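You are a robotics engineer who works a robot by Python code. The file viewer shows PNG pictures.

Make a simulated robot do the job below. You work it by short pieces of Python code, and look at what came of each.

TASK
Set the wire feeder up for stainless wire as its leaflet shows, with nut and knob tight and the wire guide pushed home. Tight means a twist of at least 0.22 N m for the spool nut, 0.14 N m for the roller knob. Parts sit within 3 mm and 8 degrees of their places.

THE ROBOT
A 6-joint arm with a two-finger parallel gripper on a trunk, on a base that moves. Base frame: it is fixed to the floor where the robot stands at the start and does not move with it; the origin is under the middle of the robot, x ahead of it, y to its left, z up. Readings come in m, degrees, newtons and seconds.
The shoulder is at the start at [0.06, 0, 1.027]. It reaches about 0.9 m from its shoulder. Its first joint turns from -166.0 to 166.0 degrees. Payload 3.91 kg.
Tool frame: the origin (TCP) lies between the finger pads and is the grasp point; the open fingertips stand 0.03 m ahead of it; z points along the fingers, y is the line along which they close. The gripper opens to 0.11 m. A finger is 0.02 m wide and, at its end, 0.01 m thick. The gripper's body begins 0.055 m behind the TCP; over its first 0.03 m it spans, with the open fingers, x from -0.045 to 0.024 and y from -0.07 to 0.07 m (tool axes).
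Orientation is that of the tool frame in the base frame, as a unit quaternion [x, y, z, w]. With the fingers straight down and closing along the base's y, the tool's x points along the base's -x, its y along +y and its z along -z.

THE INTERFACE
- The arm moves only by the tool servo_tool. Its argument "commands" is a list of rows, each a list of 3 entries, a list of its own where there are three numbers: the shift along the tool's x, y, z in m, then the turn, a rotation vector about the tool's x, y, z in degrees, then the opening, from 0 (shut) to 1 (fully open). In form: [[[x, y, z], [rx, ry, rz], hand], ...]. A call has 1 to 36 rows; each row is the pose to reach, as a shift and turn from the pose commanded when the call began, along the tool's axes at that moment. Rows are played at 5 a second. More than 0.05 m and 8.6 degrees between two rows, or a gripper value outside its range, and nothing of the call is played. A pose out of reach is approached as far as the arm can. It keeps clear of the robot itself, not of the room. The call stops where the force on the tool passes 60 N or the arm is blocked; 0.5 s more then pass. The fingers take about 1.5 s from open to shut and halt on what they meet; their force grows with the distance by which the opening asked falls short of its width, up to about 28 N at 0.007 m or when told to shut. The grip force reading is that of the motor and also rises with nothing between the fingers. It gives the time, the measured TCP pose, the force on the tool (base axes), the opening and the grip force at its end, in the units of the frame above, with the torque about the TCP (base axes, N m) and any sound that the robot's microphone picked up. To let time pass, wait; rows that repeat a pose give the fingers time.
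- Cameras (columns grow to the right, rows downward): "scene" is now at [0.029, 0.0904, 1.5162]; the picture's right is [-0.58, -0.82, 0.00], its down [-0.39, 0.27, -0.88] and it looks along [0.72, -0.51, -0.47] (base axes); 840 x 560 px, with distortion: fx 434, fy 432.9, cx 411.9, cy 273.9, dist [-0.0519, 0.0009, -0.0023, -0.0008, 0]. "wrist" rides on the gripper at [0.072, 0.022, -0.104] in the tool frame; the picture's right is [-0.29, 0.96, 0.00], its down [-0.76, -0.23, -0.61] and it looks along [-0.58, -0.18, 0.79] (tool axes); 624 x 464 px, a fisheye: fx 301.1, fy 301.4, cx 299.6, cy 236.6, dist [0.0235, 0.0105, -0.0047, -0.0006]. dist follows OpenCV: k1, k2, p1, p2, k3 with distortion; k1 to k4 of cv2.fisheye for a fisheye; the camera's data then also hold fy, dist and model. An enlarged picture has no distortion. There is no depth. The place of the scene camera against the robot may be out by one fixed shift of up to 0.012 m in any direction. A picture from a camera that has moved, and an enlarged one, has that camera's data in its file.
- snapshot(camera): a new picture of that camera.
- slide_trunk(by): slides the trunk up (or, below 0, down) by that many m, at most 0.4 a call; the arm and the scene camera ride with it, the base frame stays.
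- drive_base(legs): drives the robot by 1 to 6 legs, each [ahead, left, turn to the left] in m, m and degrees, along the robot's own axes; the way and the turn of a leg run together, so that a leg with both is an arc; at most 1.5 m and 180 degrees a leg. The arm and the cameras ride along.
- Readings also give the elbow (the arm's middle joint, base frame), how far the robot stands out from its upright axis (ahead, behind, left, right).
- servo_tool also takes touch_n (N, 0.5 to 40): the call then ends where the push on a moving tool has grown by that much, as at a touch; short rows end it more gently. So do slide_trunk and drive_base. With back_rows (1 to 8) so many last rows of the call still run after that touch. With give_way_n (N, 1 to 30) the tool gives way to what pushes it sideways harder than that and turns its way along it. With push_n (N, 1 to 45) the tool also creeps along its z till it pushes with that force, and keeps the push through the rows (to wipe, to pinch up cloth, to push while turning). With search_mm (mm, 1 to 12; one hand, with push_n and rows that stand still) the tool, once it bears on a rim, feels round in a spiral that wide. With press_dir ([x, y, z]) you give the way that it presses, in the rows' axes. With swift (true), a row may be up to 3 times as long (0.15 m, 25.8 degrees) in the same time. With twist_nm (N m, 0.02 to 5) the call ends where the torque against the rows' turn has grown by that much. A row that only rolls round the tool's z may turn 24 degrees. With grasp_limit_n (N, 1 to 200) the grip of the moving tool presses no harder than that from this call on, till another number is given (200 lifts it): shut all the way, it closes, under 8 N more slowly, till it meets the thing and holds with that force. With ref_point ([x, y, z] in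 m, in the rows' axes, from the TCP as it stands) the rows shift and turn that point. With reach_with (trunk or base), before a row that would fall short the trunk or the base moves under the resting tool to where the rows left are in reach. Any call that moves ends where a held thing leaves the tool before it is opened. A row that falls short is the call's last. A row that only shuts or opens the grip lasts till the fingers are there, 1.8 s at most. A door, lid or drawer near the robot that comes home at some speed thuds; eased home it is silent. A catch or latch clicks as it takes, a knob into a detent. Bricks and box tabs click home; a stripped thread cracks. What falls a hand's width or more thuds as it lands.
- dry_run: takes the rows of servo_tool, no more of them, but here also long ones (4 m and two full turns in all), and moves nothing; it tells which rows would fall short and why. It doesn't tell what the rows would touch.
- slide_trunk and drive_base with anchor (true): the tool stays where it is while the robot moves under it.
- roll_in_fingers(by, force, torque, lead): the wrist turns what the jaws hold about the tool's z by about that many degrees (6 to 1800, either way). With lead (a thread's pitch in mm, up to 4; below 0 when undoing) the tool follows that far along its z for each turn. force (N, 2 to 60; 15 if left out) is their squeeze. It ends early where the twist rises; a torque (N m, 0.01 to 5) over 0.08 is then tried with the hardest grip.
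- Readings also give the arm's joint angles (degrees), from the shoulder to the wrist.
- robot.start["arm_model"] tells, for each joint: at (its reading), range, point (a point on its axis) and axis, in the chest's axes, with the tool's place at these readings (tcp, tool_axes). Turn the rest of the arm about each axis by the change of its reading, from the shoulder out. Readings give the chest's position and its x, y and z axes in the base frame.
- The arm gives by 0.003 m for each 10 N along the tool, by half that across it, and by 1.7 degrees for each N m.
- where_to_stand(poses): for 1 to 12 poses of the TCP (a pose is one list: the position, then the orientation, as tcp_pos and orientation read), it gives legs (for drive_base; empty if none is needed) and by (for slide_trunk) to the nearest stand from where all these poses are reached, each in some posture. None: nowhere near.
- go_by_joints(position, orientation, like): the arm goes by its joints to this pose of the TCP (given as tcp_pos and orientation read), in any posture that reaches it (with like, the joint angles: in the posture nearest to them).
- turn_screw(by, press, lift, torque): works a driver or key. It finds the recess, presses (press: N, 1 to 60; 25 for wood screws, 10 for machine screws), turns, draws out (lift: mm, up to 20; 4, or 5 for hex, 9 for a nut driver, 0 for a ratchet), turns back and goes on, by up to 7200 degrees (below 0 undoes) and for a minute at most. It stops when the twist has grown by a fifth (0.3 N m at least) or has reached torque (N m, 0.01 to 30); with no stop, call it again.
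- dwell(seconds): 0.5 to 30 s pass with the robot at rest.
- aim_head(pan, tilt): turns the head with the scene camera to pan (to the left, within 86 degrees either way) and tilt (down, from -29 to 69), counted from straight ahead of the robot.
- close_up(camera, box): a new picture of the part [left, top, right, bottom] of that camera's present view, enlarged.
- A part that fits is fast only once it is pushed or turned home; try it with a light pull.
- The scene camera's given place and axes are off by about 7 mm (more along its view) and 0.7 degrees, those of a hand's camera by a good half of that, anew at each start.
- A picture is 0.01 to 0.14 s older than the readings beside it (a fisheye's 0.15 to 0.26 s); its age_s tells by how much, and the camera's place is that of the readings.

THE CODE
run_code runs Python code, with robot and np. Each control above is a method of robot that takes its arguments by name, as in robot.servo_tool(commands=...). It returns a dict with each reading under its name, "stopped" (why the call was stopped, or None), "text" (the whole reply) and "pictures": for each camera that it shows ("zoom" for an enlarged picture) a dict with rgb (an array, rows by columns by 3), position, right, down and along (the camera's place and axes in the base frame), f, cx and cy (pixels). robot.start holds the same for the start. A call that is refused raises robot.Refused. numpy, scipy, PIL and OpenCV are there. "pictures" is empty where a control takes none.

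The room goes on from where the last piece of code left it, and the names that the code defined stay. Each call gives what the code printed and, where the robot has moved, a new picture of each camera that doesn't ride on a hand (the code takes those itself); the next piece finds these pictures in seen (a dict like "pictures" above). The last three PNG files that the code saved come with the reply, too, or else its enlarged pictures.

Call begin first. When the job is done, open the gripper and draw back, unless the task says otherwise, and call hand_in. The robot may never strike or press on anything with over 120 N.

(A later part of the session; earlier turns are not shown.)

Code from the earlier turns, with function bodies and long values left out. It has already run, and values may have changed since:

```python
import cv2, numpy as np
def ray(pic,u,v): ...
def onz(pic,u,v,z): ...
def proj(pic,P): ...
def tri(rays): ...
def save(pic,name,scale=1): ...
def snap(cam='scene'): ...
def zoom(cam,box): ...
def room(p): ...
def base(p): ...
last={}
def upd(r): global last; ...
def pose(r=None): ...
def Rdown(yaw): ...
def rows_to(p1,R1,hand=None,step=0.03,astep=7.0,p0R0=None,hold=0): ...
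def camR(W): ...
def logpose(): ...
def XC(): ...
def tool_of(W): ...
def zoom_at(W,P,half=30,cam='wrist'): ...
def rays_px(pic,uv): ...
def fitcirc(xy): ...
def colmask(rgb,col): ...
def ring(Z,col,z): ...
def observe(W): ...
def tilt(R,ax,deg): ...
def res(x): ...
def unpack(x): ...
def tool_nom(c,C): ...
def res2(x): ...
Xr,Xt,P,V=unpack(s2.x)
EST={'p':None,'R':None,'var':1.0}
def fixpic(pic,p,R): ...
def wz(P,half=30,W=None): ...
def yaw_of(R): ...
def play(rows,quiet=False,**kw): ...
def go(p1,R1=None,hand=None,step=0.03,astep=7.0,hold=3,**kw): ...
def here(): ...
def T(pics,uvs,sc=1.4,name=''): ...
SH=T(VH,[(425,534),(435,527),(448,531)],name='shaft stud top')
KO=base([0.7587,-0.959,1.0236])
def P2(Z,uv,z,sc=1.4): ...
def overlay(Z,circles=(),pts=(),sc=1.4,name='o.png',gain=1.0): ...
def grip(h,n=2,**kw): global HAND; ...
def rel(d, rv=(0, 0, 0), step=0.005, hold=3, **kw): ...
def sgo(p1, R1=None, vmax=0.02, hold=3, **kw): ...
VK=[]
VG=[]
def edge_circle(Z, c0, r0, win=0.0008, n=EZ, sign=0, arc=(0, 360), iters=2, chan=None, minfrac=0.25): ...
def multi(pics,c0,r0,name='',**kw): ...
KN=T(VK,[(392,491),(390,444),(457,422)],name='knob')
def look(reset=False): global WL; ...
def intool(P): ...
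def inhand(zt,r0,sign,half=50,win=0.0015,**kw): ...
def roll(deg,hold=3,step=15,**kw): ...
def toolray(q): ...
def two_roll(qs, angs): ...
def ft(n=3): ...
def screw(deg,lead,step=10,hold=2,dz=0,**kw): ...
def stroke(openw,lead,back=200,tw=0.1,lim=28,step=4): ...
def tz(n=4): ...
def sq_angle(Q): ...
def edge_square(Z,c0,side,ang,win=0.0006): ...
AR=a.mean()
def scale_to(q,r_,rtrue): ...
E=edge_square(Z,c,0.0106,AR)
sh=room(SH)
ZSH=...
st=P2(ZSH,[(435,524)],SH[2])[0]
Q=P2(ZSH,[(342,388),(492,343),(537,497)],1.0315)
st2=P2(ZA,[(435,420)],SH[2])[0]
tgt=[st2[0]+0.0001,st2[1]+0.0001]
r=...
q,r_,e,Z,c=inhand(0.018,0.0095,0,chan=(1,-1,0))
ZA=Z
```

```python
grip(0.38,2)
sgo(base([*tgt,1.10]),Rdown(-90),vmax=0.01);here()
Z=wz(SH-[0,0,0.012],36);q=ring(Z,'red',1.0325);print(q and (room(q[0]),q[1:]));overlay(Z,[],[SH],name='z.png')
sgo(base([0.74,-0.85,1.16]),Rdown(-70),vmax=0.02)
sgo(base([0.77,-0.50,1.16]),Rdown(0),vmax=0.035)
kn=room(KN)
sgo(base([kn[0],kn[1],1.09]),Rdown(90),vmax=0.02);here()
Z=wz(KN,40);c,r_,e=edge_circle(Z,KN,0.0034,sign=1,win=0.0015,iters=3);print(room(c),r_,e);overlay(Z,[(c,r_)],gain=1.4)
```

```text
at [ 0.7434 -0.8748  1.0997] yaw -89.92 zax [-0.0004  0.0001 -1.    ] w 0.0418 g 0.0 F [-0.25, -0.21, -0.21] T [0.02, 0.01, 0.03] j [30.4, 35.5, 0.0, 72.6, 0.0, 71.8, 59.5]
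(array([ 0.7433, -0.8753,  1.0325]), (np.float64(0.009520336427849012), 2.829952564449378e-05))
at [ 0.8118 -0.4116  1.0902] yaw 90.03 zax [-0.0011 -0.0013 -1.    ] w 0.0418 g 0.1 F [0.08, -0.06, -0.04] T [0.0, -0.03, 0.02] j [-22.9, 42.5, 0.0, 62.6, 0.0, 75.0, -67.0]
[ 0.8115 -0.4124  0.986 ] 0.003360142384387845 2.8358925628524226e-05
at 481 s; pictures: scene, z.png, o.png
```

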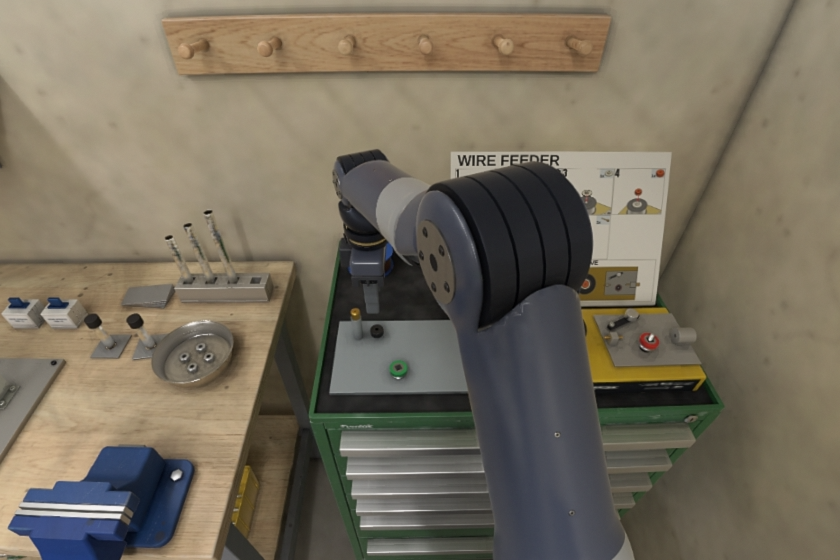

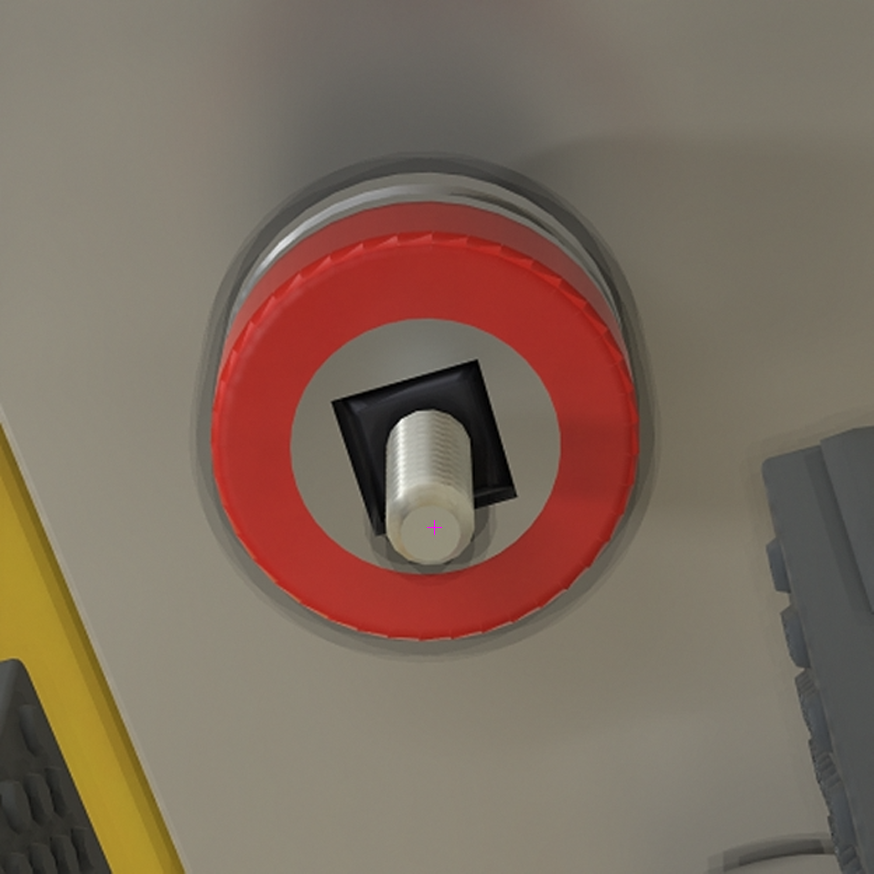

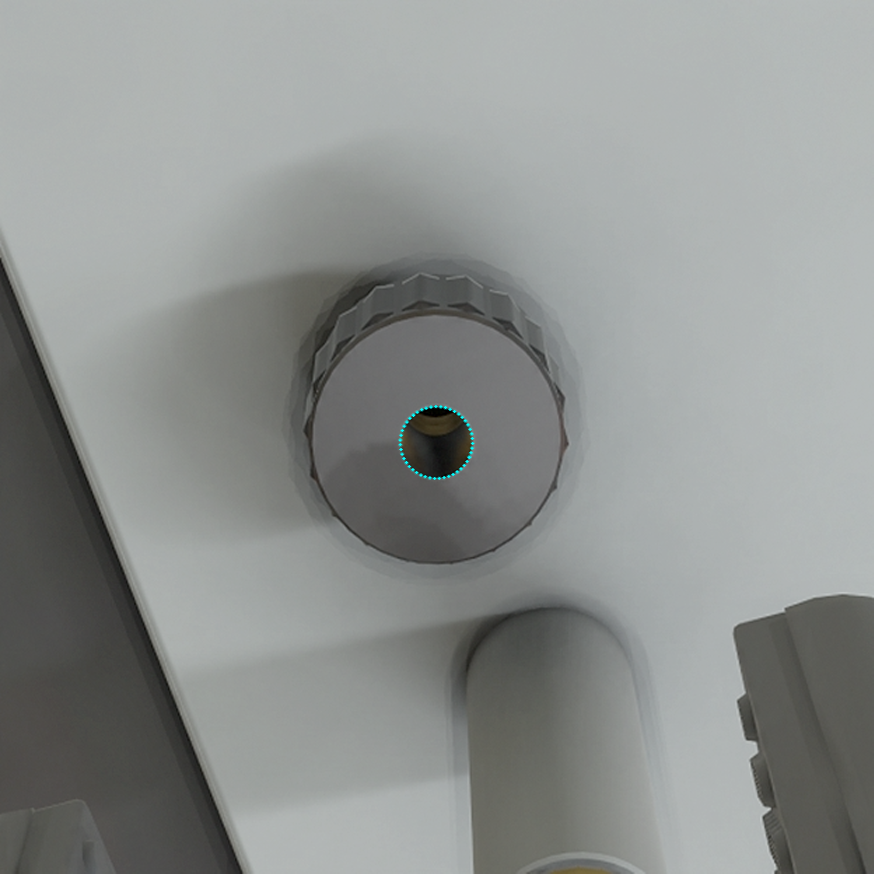

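```python
def brass_top(Z,c0):
    return edge_circle(Z,c0,0.001,sign=1,win=0.0008,iters=2)
for i,Zg in enumerate(VG): save(Zg,'g%d.png'%i,1.4)
HAND=0.36
r=go(base([0.8117,-0.4121,1.035]),Rdown(90),step=0.005,touch_n=3);here()
q,r_,e,Z,c=inhand(EST['p'][2]-0.986,0.0034,1);print(room(c),r_,e)
```

```text
at [ 0.8116 -0.4118  1.0351] yaw 90.00 zax [ 0.0015  0.0026 -1.    ] w 0.04 g 0.1 F [0.05, 0.1, 0.22] T [0.01, 0.02, -0.01] j [-22.8, 45.9, 0.0, 66.9, 0.2, 66.9, -67.2]
[ 0.8111 -0.4126  0.986 ] 0.0033518823823061087 2.6107083028719373e-05
at 484 s; pictures: scene, g0.png, g1.png, g2.png
```

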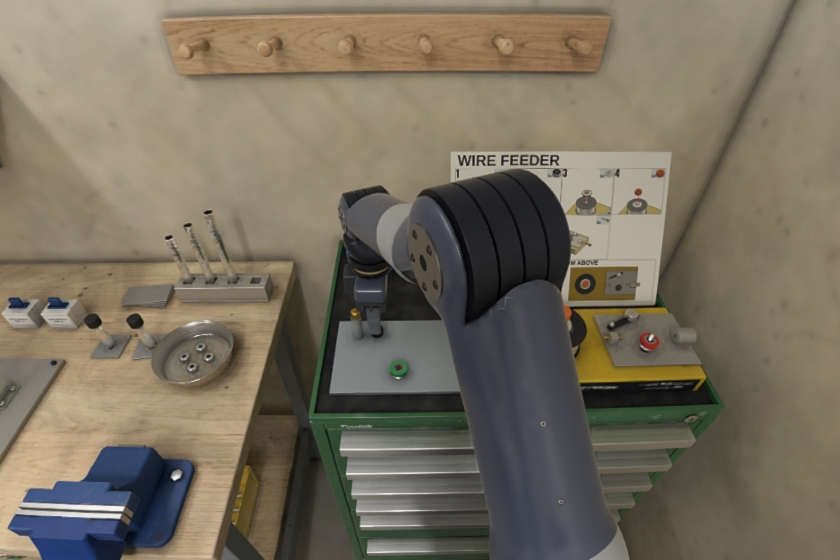

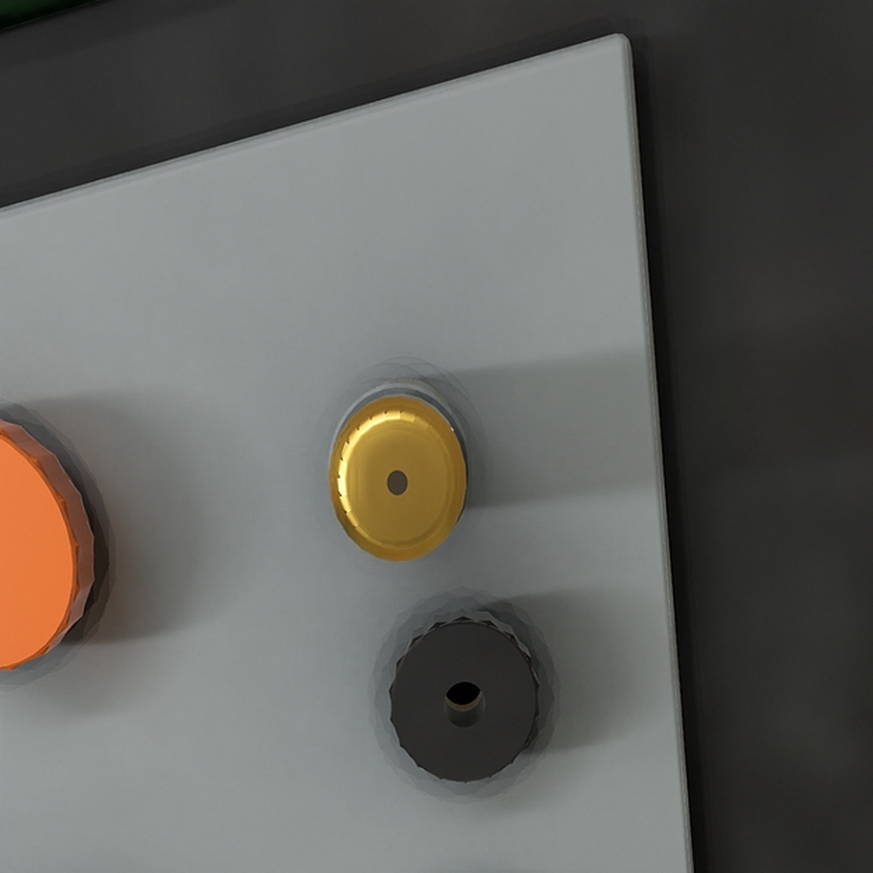

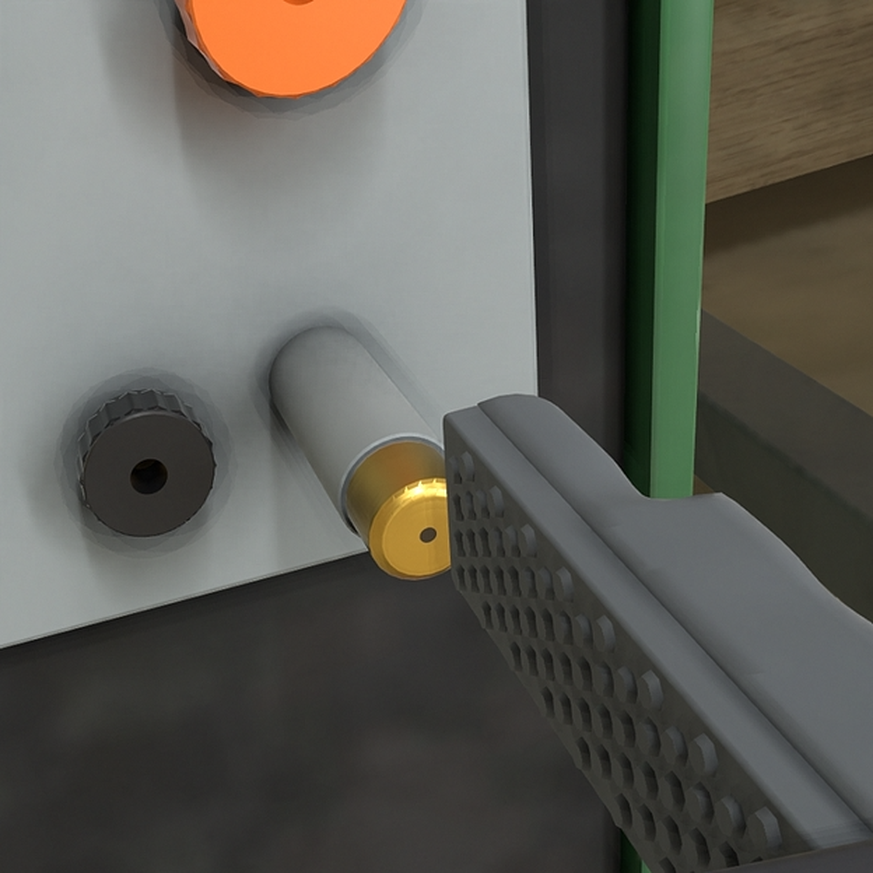

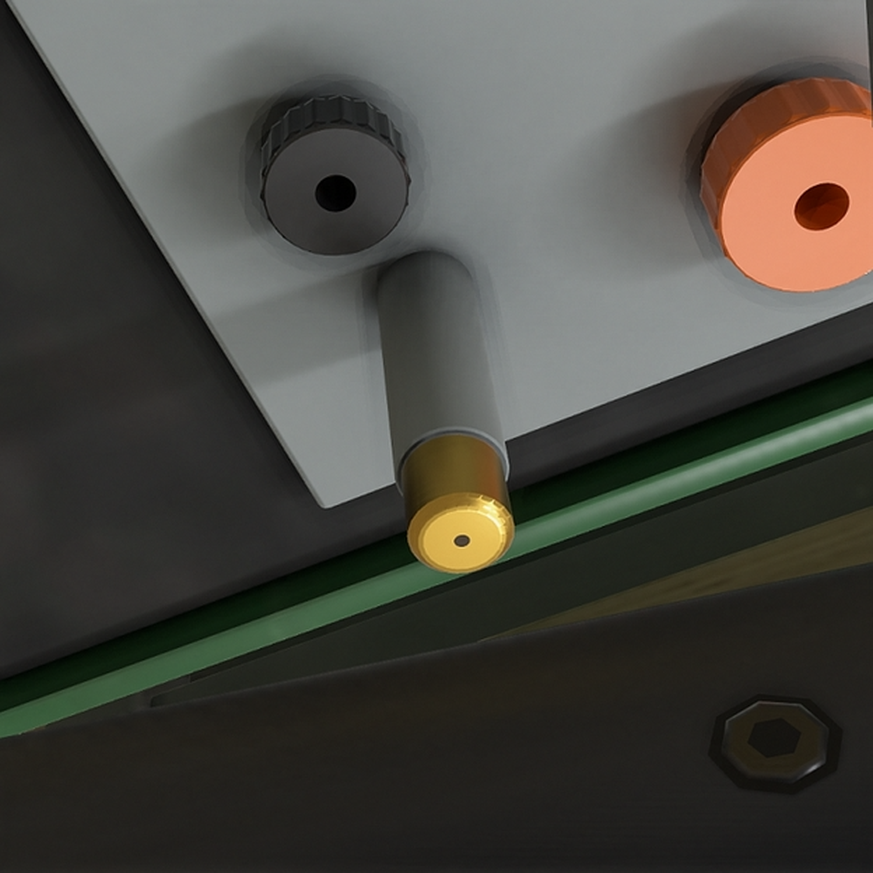

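```python
GU=T(VG,[(397,482),(428,534),(462,541)],name='guide top')
assert GU[2]<1.048
r=go(base([0.8113,-0.4122,1.001]),Rdown(90),step=0.004,touch_n=3);here()
q0,r0_,e,Z,c=inhand(0.0155,0.0034,1);print(q0,r0_,e);overlay(Z,[(c,r0_)],gain=1.4)
print([ (round(z,4),round(edge_circle(Zk,onz(Zk,*proj(Zk,KN)[0],z),0.0034,sign=1,win=0.001,iters=3,arc=(0,360))[1]*1000,3)) for Zk in VK[1:] for z in (0.984,0.986)])
```

```text
guide top [ 0.8089 -0.3767  1.0381] [0.65 0.52 0.14]
at [ 0.8113 -0.4122  1.0012] yaw 90.05 zax [ 0.0006  0.002  -1.    ] w 0.04 g 0.2 F [-0.1, 0.19, -0.19] T [0.0, -0.04, 0.01] j [-22.8, 48.6, 0.0, 68.5, 0.2, 62.6, -67.2]
[ 0.0002 -0.      0.0155] 0.0033548690817373048 2.2365349649590734e-05
[(0.984, np.float64(3.409)), (0.986, np.float64(3.38)), (0.984, np.float64(3.407)), (0.986, np.float64(3.376))]
at 487 s; pictures: scene, o.png
```

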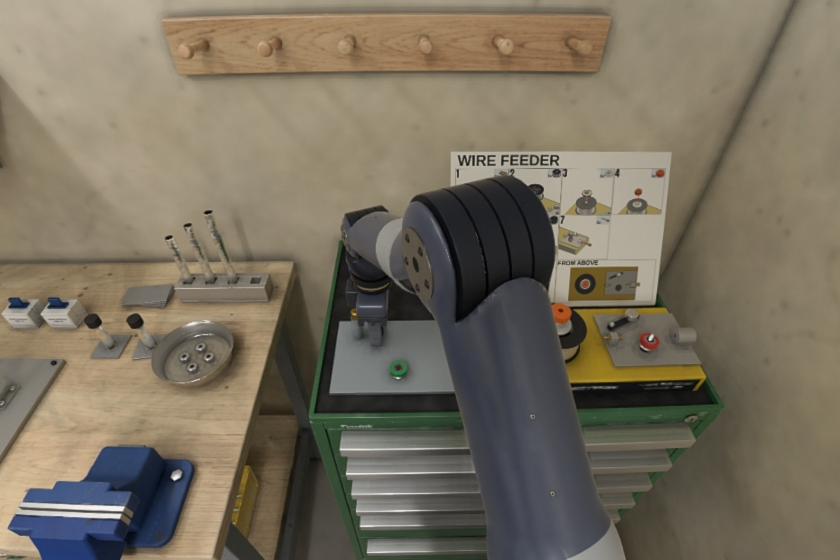

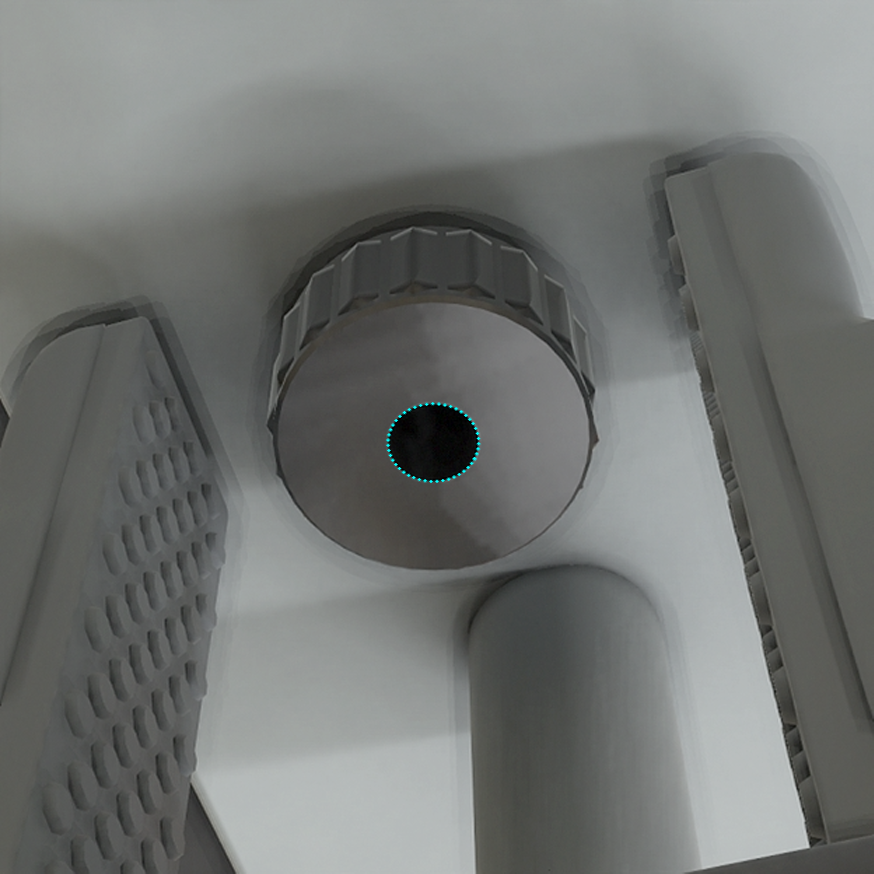

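```python
grip(0.0,3,grasp_limit_n=24);here()
rel([0,0,0.02],step=0.004);here()
q,r_,e,Z,c=inhand(0.0155,0.0034,1);print(q,r_,e);overlay(Z,[(c,r_)],name='z.png',gain=1.4)
if last['width']>0.02:
    sgo(base([0.8113,-0.4122,1.10]),Rdown(90),vmax=0.02)
    sgo(base([0.76,-0.50,1.17]),Rdown(90),vmax=0.025)
    sgo(base([sh[0],sh[1]+0.02,1.17]),Rdown(90),vmax=0.03)
    sgo(base([sh[0],sh[1]+0.02,1.090]),Rdown(90),vmax=0.01);here()
    Z=wz(SH-[0,0,0.005],36);overlay(Z,[(SH,0.002)],[SH],gain=1.2);ZSH=Z
    print(inhand(0.0155,0.0034,1)[:3])
```

```text
at [ 0.8112 -0.4119  1.0011] yaw 90.08 zax [-0.0007  0.0007 -1.    ] w 0.0224 g 21.9 F [-0.02, 0.09, 0.02] T [0.06, -0.03, 0.0] j [-22.9, 48.8, 0.0, 68.4, 0.1, 62.9, -67.1]
at [ 0.8112 -0.4118  1.0212] yaw 90.02 zax [-0.001   0.0004 -1.    ] w 0.0222 g 22.4 F [-0.24, -0.17, -0.15] T [0.02, 0.01, 0.0] j [-22.9, 47.1, 0.0, 67.4, 0.1, 65.5, -67.1]
[-0.0003 -0.      0.0155] 0.003382830403886167 2.2322581041112767e-05
at [ 0.7443 -0.8545  1.0898] yaw 90.02 zax [ 0.0032  0.0012 -1.    ] w 0.0222 g 22.0 F [0.22, 0.37, -0.18] T [-0.04, 0.05, 0.01] j [28.4, 34.7, 0.0, 75.8, 0.3, 69.3, -118.5]
(array([-0.0003, -0.    ,  0.0155]), np.float64(0.0033826177807736043), 1.8947419008130367e-05)
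at 503 s; pictures: scene, z.png, o.png
```

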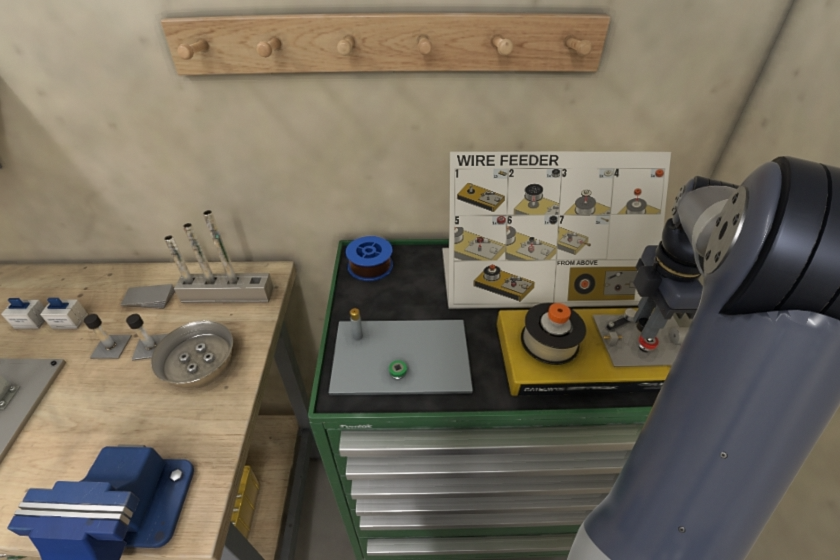

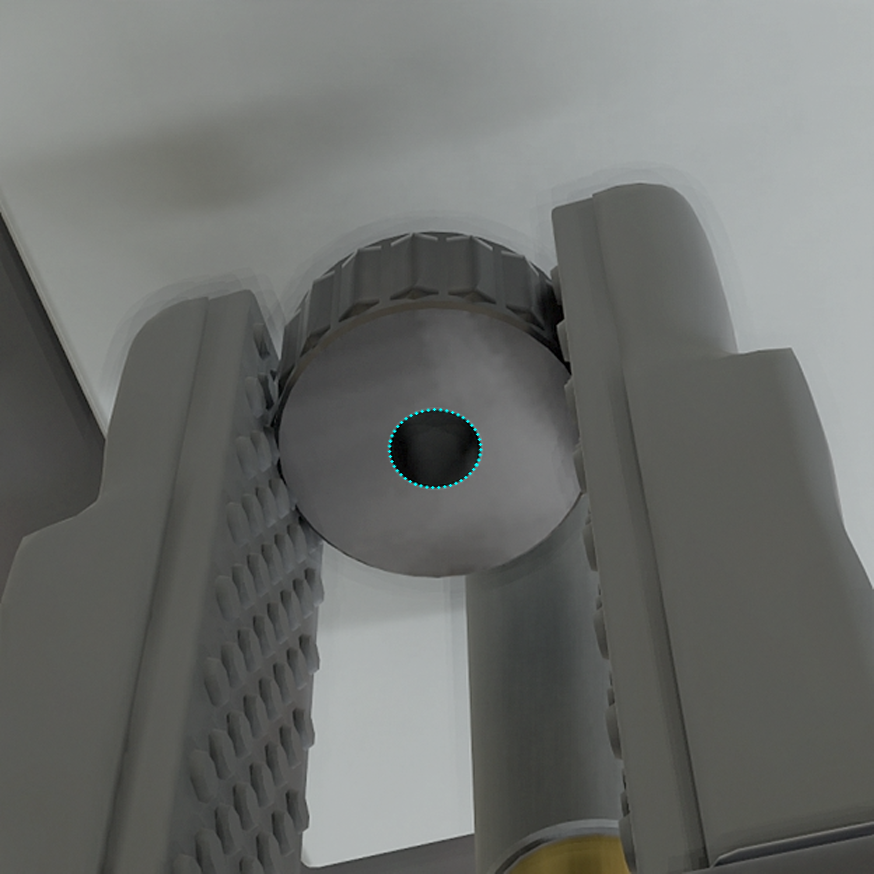

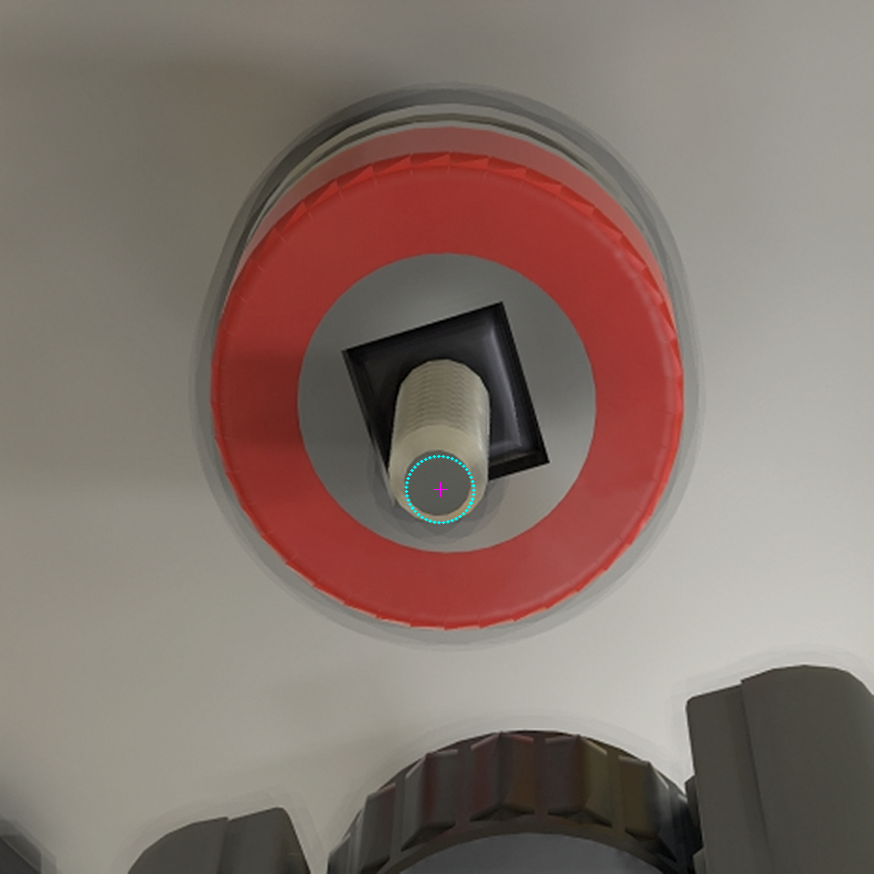

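```python
st=P2(ZSH,[(438,483)],SH[2])[0];print(st)
tgt=[st[0],st[1]-0.0001]
sgo(base([*tgt,1.086]),Rdown(90),vmax=0.008);here()
r=go(base([*tgt,1.0675]),Rdown(90),step=0.0006,touch_n=3);here();print(r['text'][-150:]);ft(2)
q,r_,e,Z,c=inhand(0.0155,0.0034,1);print(q,r_,e);overlay(Z,[(np.r_[base(st)[:2],1.0325],0.015)],gain=1.3)
Z=zoom('scene',[600,300,700,380]);save(Z,'s.png')
```

```text
[ 0.744  -0.8751  1.0466]
at [ 0.7439 -0.8756  1.0859] yaw 90.01 zax [ 0.0031  0.001  -1.    ] w 0.0222 g 22.1 F [-0.16, -0.13, -0.01] T [0.01, -0.01, 0.03] j [30.6, 36.4, 0.0, 73.8, 0.3, 69.6, -120.6]
STOPPED: stopped in row 29: the force on the tool changed by as much as was asked; the commanded pose now lies on the row's line, as far along as the tool got
at [ 0.744  -0.8747  1.0707] yaw 89.93 zax [-0.002   0.0026 -1.    ] w 0.0222 g 21.2 F [0.7, 1.4, -1.3] T [0.04, -0.03, -0.02] j [30.5, 37.6, 0.0, 74.6, 0.1, 67.9, -120.4]

stopped in row 29: the force on the tool changed by as much as was asked; the commanded pose now lies on the row's line, as far along as the tool got
F [ 0.48  0.53 -1.33] T [-0.    -0.066 -0.01 ]
[-0.0002 -0.      0.0155] 0.0033786999195480334 2.874799226120483e-05
at 512 s; pictures: scene, o.png, s.png
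```

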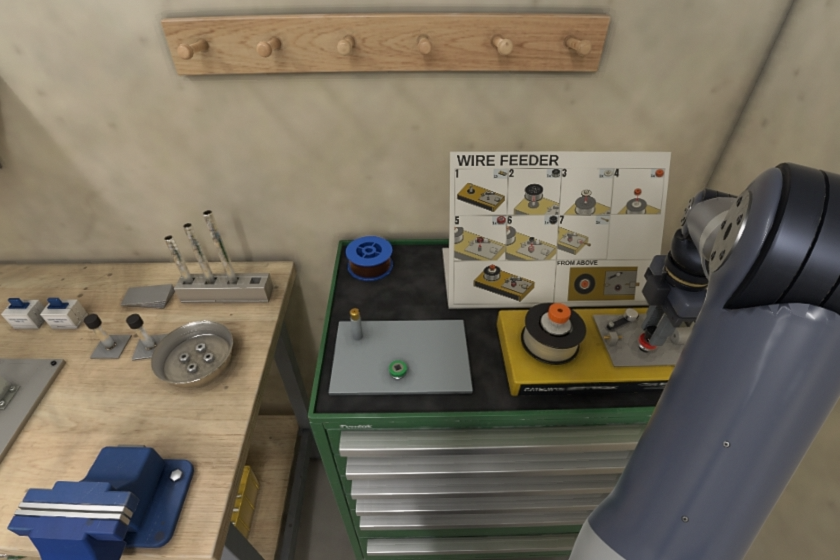

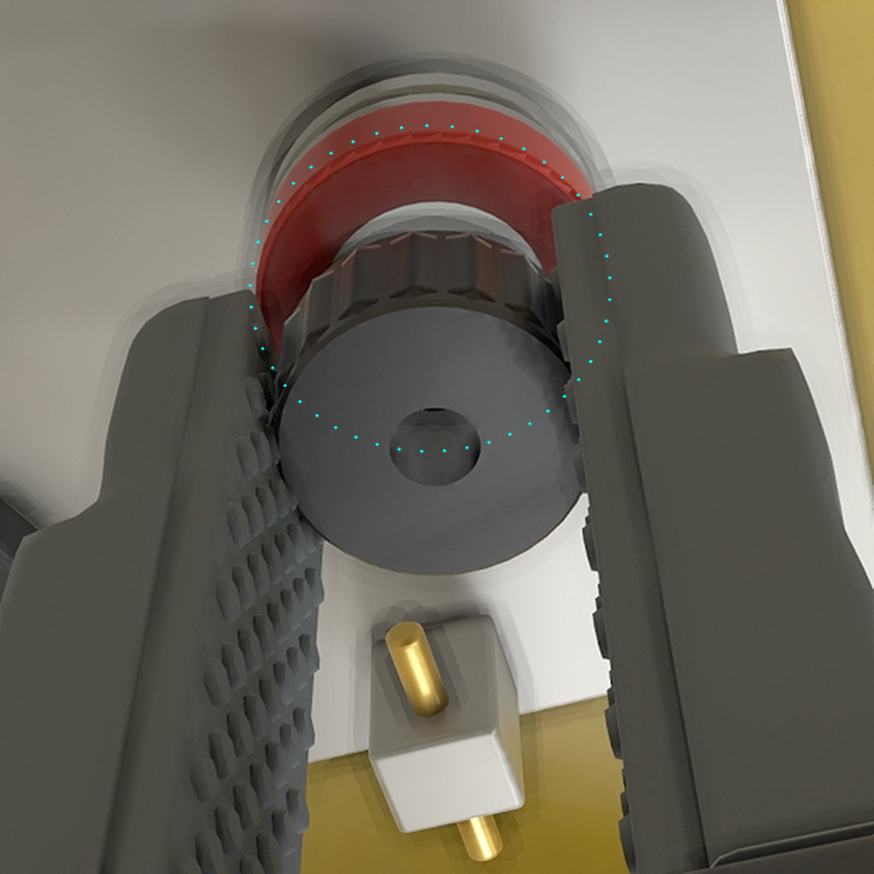

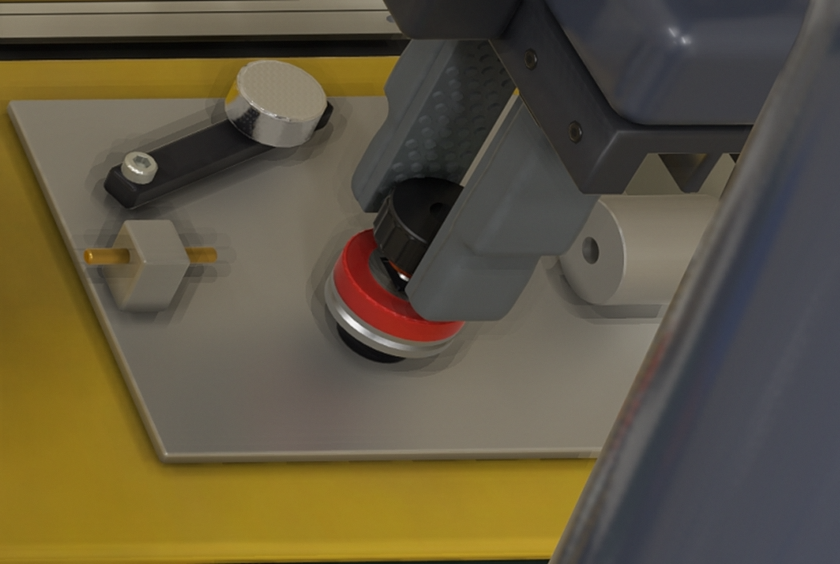

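```python
for i in range(2):
    r=screw(115,1.0,step=8,twist_nm=0.1);here()
    if r['stopped']: break
ft(2)
if not r['stopped']:
    for i in range(3):
        grip(0.034/0.11,2);roll(-230,step=22,hold=2);grip(0.0,3,grasp_limit_n=22)
        r=screw(230,1.0,step=7,twist_nm=0.1);here()
        if r['stopped']: break
q,r_,e,Z,c=inhand(0.0155,0.0034,1);print(q,r_,e);overlay(Z,gain=1.3)
Z=zoom('scene',[600,300,700,380]);save(Z,'s.png')
```

```text
at [ 0.7438 -0.8749  1.0702] yaw -25.04 zax [-0.0014  0.0022 -1.    ] w 0.0222 g 22.0 F [0.82, 0.81, -1.0] T [0.0, -0.04, -0.03] j [30.5, 37.6, 0.0, 74.8, 0.1, 67.7, -5.4]
at [ 0.7441 -0.8752  1.0698] yaw -140.22 zax [ 0.0001  0.0028 -1.    ] w 0.0222 g 22.0 F [0.89, 0.73, 0.92] T [0.03, 0.0, 0.03] j [30.5, 37.7, 0.0, 74.7, 0.2, 67.6, 109.8]
F [1.18 0.4  1.76] T [-0.005 -0.035 -0.02 ]
at [ 0.7439 -0.8748  1.0691] yaw -140.12 zax [-0.0046  0.003  -1.    ] w 0.0224 g 20.0 F [1.02, 0.54, 1.8] T [0.05, -0.03, 0.01] j [30.4, 37.8, 0.0, 74.5, 0.0, 68.0, 109.8]
at [ 0.7439 -0.875   1.0683] yaw -140.27 zax [-0.0024  0.0021 -1.    ] w 0.0223 g 19.7 F [0.51, 0.92, 0.15] T [-0.01, -0.06, -0.02] j [30.5, 37.7, 0.0, 74.8, 0.1, 67.5, 109.8]
at [ 0.744  -0.8751  1.0678] yaw -140.22 zax [-0.0029  0.0016 -1.    ] w 0.0221 g 19.5 F [0.87, 0.89, 2.02] T [0.03, -0.01, -0.04] j [30.5, 37.9, 0.0, 74.7, 0.1, 67.6, 109.9]
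[-0.     -0.0001  0.0155] 0.0032096972542941674 0.00022778283237553845
at 555 s; pictures: scene, o.png, s.png
```

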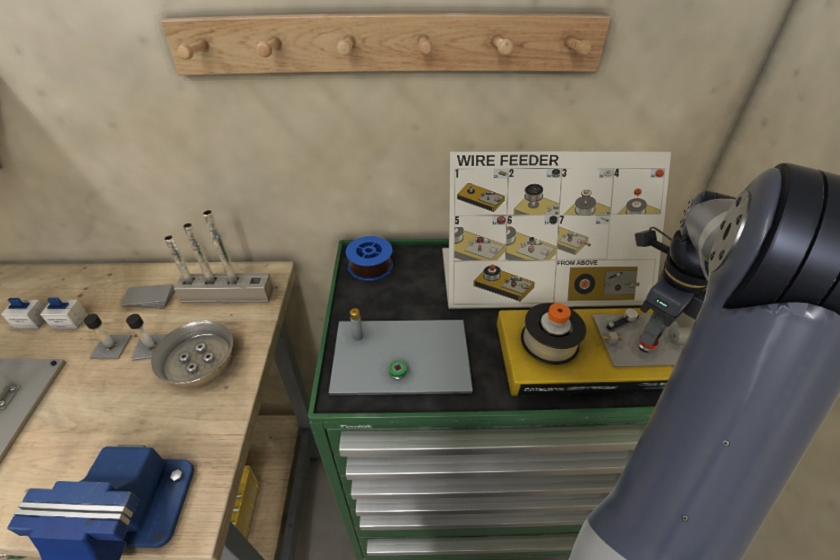

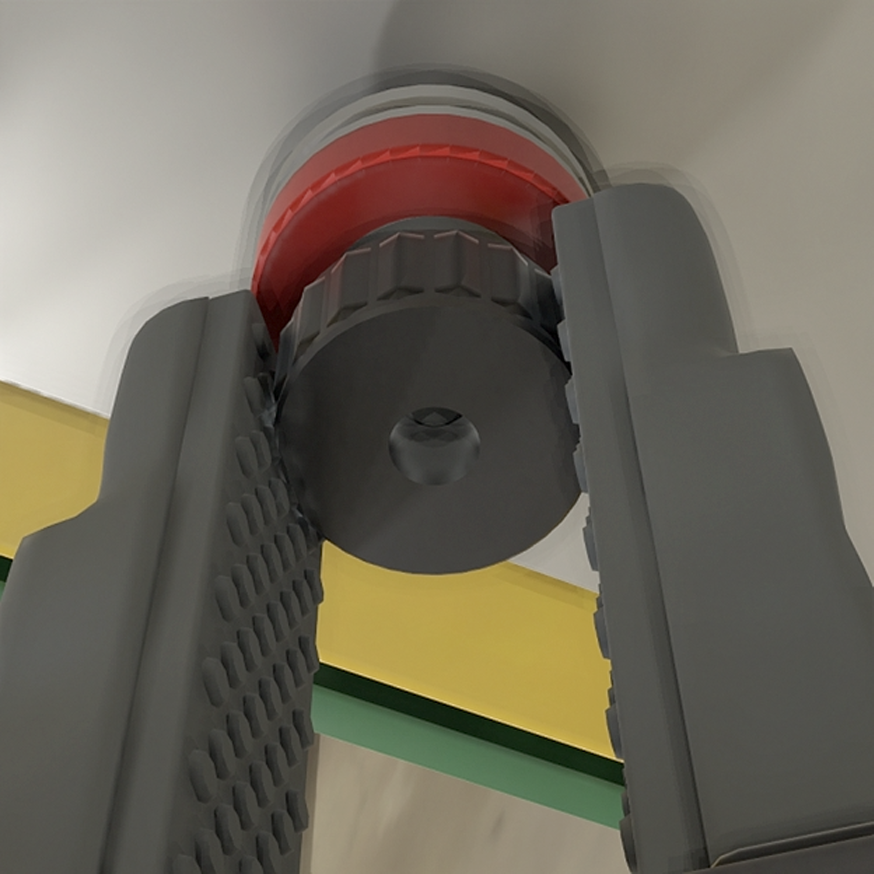

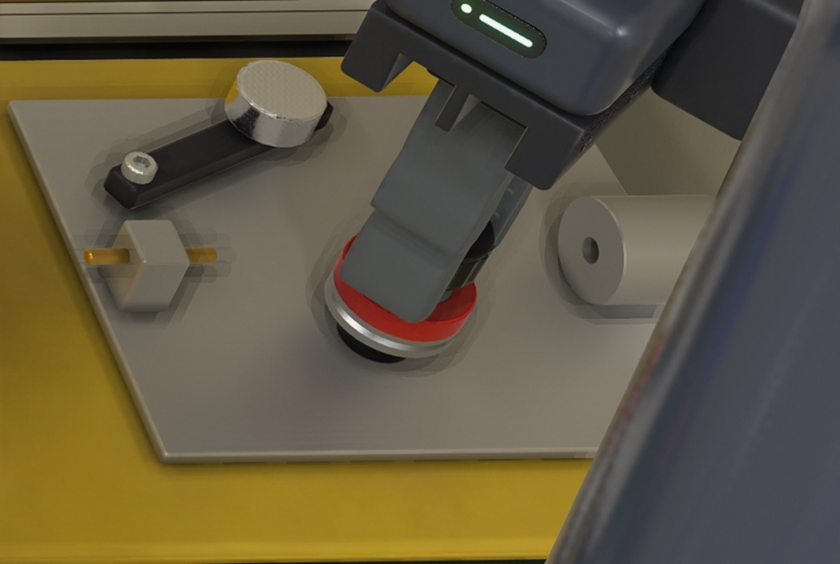

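```python
for i in range(3):
    if stroke(0.034,1.0,230,tw=0.1,lim=26,step=4): break
print(last['text'][-150:])
q,r_,e,Z,c=inhand(0.0155,0.0034,1);print(q,r_,e);overlay(Z,gain=1.3)
```

```text
at [ 0.7438 -0.8751  1.0673] yaw -30.08 zax [-0.0052 -0.0014 -1.    ] w 0.0225 g 28.2 F [0.5, 0.86, 0.08] T [-0.1, 0.02, -0.03] j [30.3, 37.9, 0.0, 74.8, -0.2, 67.5, -0.2]
at [ 0.7438 -0.8751  1.067 ] yaw -140.22 zax [-0.0049  0.0019 -1.    ] w 0.0225 g 28.0 F [0.28, 0.74, 0.11] T [0.02, -0.02, 0.02] j [30.5, 37.9, 0.0, 74.8, 0.1, 67.5, 109.9]
at [ 0.7439 -0.8754  1.0668] yaw -29.92 zax [-0.0057 -0.0011 -1.    ] w 0.0221 g 27.9 F [0.44, 0.7, 1.63] T [0.0, -0.04, 0.03] j [30.3, 37.9, 0.0, 74.8, -0.2, 67.4, -0.3]
at [ 0.7439 -0.8755  1.0665] yaw -139.96 zax [-0.0046  0.0018 -1.    ] w 0.0221 g 28.1 F [0.3, 0.68, -0.4] T [0.02, -0.03, 0.02] j [30.5, 38.0, 0.0, 74.7, 0.1, 67.5, 109.5]
STOPPED: stopped in row 19: the torque grew by the amount asked; the commanded pose is now the measured one
at [ 0.7443 -0.8751  1.0665] yaw 19.70 zax [-0.004  0.002 -1.   ] w 0.0221 g 27.8 F [1.3, 0.3, -0.1] T [0.01, -0.04, -0.15] j [30.4, 38.0, 0.0, 74.8, -0.1, 67.4, -49.9]
1], [0.0009, 0.0, 1.0]]
head pan, tilt: [0.0, 42.0]
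stopped in row 19: the torque grew by the amount asked; the commanded pose is now the measured one
[0.0005 0.     0.0155] 0.0030076658037581335 0.00019485281787055933
at 599 s; pictures: scene, o.png
```

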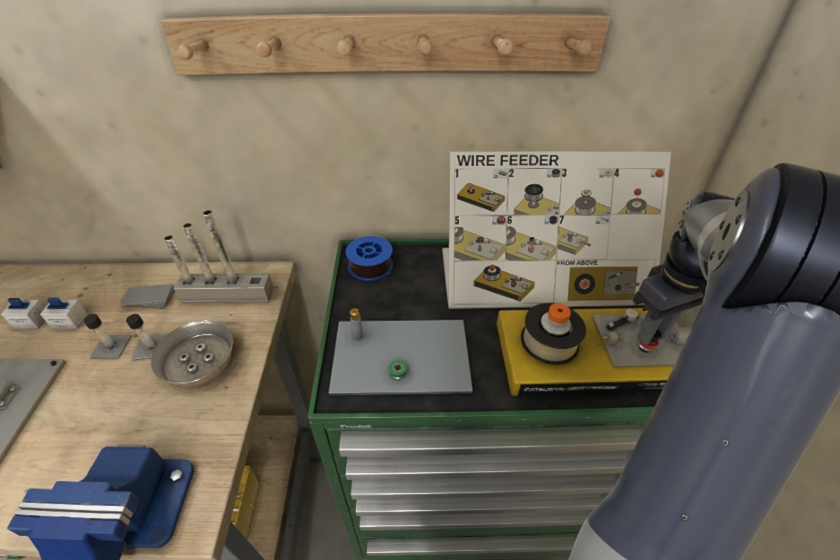

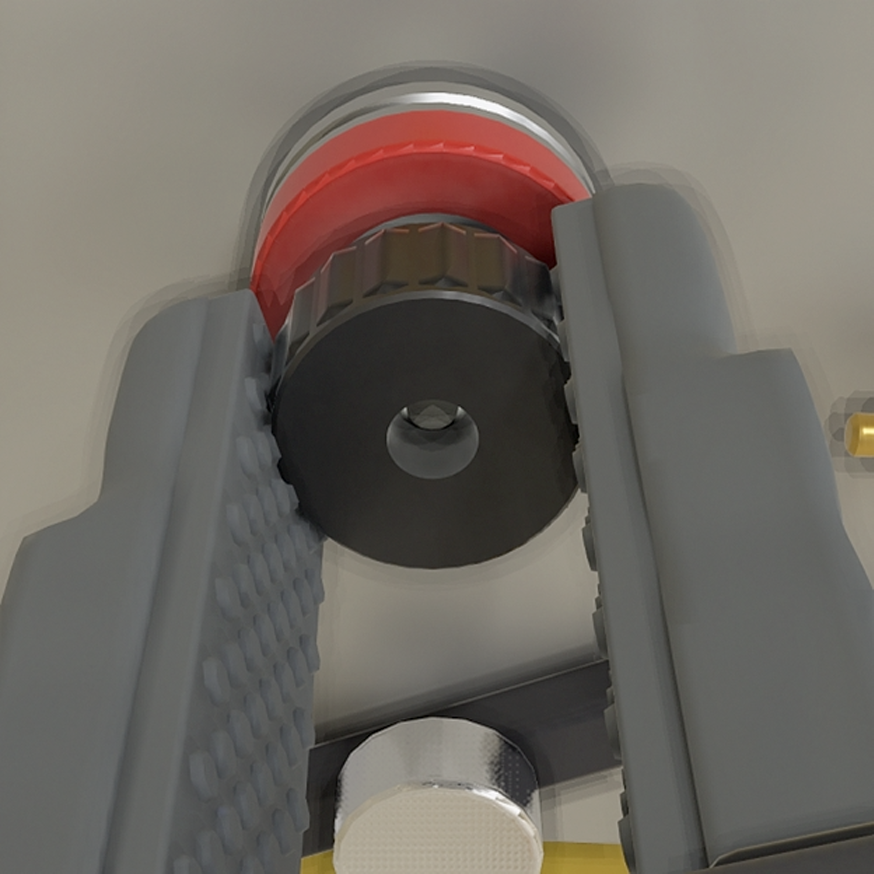

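```python
hist=[]
for i in range(20):
    r=screw(4,1.0,step=1.0,hold=0);hist.append(r['ft_torque'][2])
    print('yaw %.1f'%yaw_of(EST['R']),r['ft_torque'],r['force'],r['width'])
    if r['stopped'] or (len(hist)>=3 and np.mean(hist[-3:])>0.185) or hist[-1]>0.27: break
q,r_,e,Z,c=inhand(0.0155,0.0034,1);overlay(Z,gain=1.3)
```

```text
yaw 15.8 [-0.02, -0.05, 0.17] [0.1, 0.4, -0.8] 0.0221
yaw 12.2 [-0.01, -0.03, 0.22] [0.5, 0.5, -0.2] 0.0221
yaw 8.3 [0.02, -0.05, 0.19] [0.1, 0.7, -0.9] 0.0221
at 602 s; pictures: scene, o.png
```

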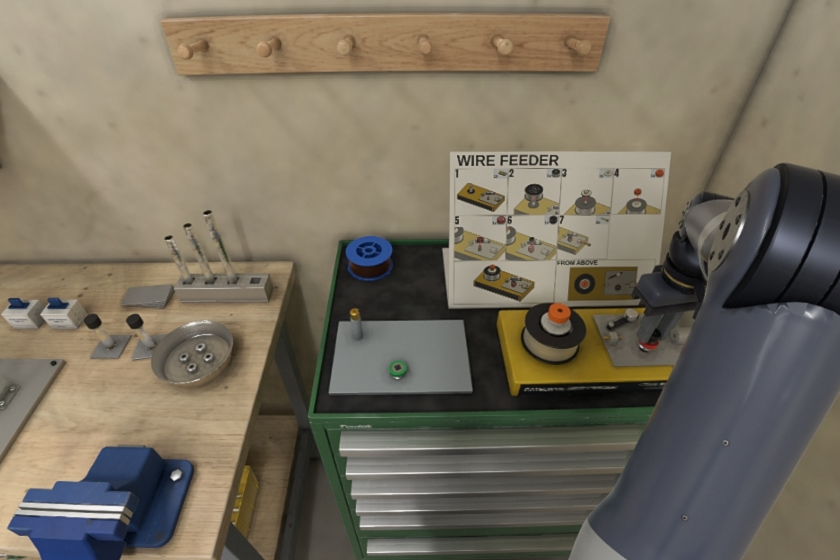

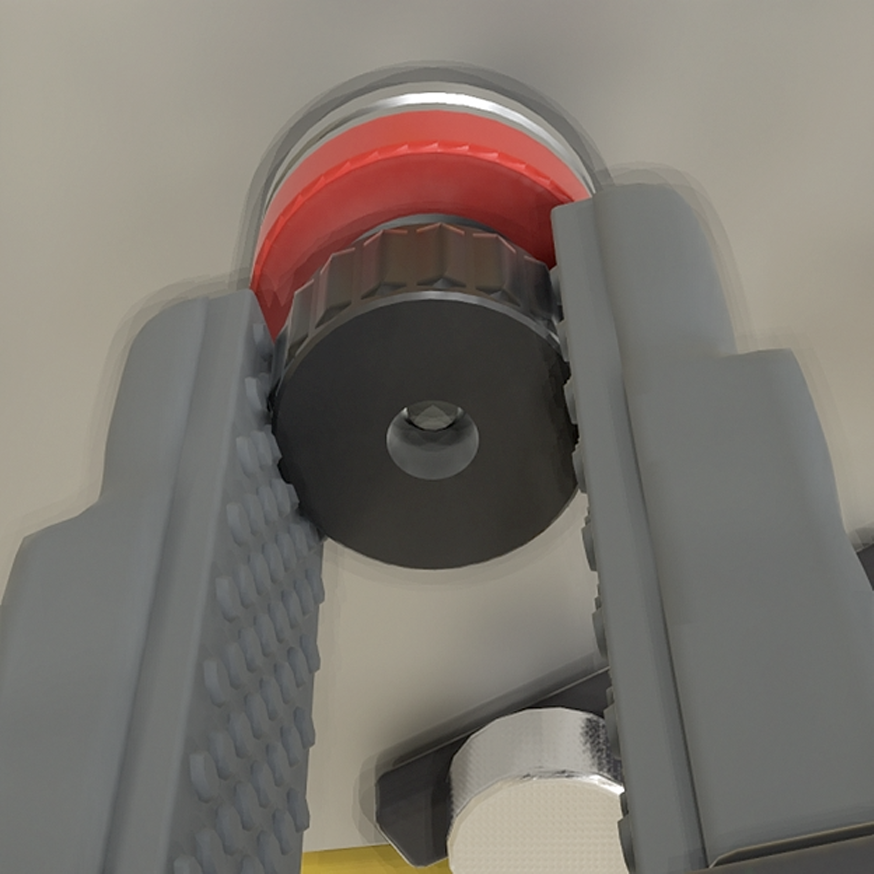

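```python
for i in range(4):
    r=screw(2.5,1.0,step=0.5,hold=0);hist.append(r['ft_torque'][2])
    print('yaw %.1f'%yaw_of(EST['R']),r['ft_torque'],r['force'],r['width'])
    if r['stopped'] or np.mean(hist[-3:])>0.235 or hist[-1]>0.29: break
v,F=tz(3);print(v)
q,r_,e,Z,c=inhand(0.0155,0.0034,1);overlay(Z,gain=1.3)
```

```text
yaw 5.9 [0.03, -0.03, 0.25] [1.7, 0.2, 0.1] 0.022
yaw 3.4 [0.0, 0.0, 0.25] [0.1, 1.5, 0.3] 0.022
yaw 0.9 [-0.01, -0.03, 0.23] [-0.5, 0.6, -0.3] 0.022
[0.27 0.27 0.18]
at 607 s; pictures: scene, o.png
```

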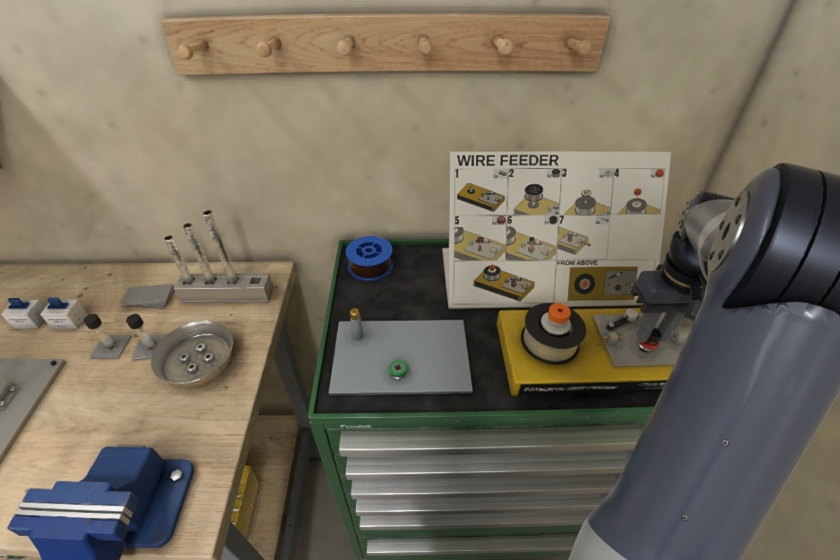

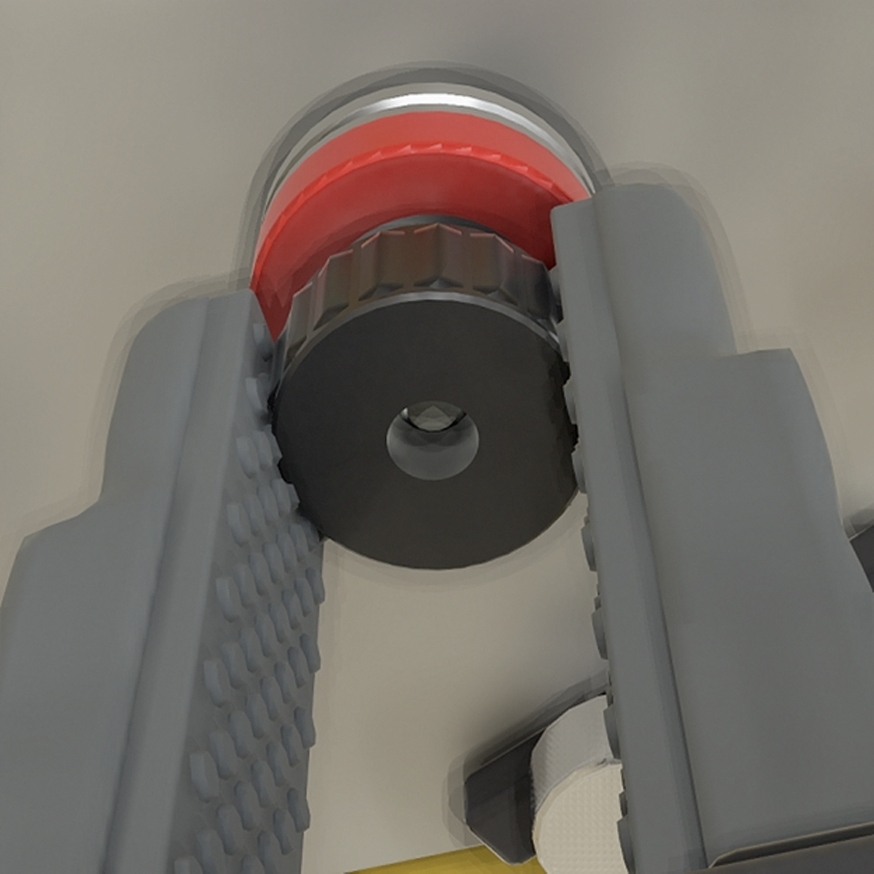

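```python
grip(0.4,2)
sgo(base([sh[0],sh[1],1.12]),Rdown(0),vmax=0.01);here()
Z=wz(SH,40);overlay(Z,gain=1.3,name='z.png')
HAND=1.0
sgo(base([0.755,-0.975,1.10]),Rdown(90),vmax=0.02);here()
WK5=WL
ZK5=wz(KO,40)
ZF1=wz(base([1.11,-1.125,0]),30);ZF2=wz(base([0.6,-1.125,0]),40)
overlay(ZF1,[],[base([x,y,0]) for x in (1.0,1.05) for y in (-1.10,-1.12,-1.14)],name='f1.png',gain=1.5)
overlay(ZF2,[],[base([x,y,0]) for x in (0.5,0.6,0.7) for y in (-1.10,-1.12,-1.14)],name='f2.png',gain=1.5)
```

```text
at [ 0.744  -0.8745  1.12  ] yaw -0.12 zax [ 0.002  -0.0008 -1.    ] w 0.0444 g 0.0 F [0.09, 0.01, 0.03] T [0.02, 0.02, -0.01] j [30.3, 34.2, 0.0, 70.9, 0.0, 74.7, -30.1]
at [ 0.7549 -0.975   1.0999] yaw 89.82 zax [-0.0013  0.0009 -1.    ] w 0.1101 g 0.1 F [0.11, -0.21, 0.38] T [-0.01, 0.01, -0.02] j [38.6, 45.8, 0.0, 55.3, 0.0, 79.1, -128.2]
at 615 s; pictures: scene, z.png, f1.png, f2.png
```

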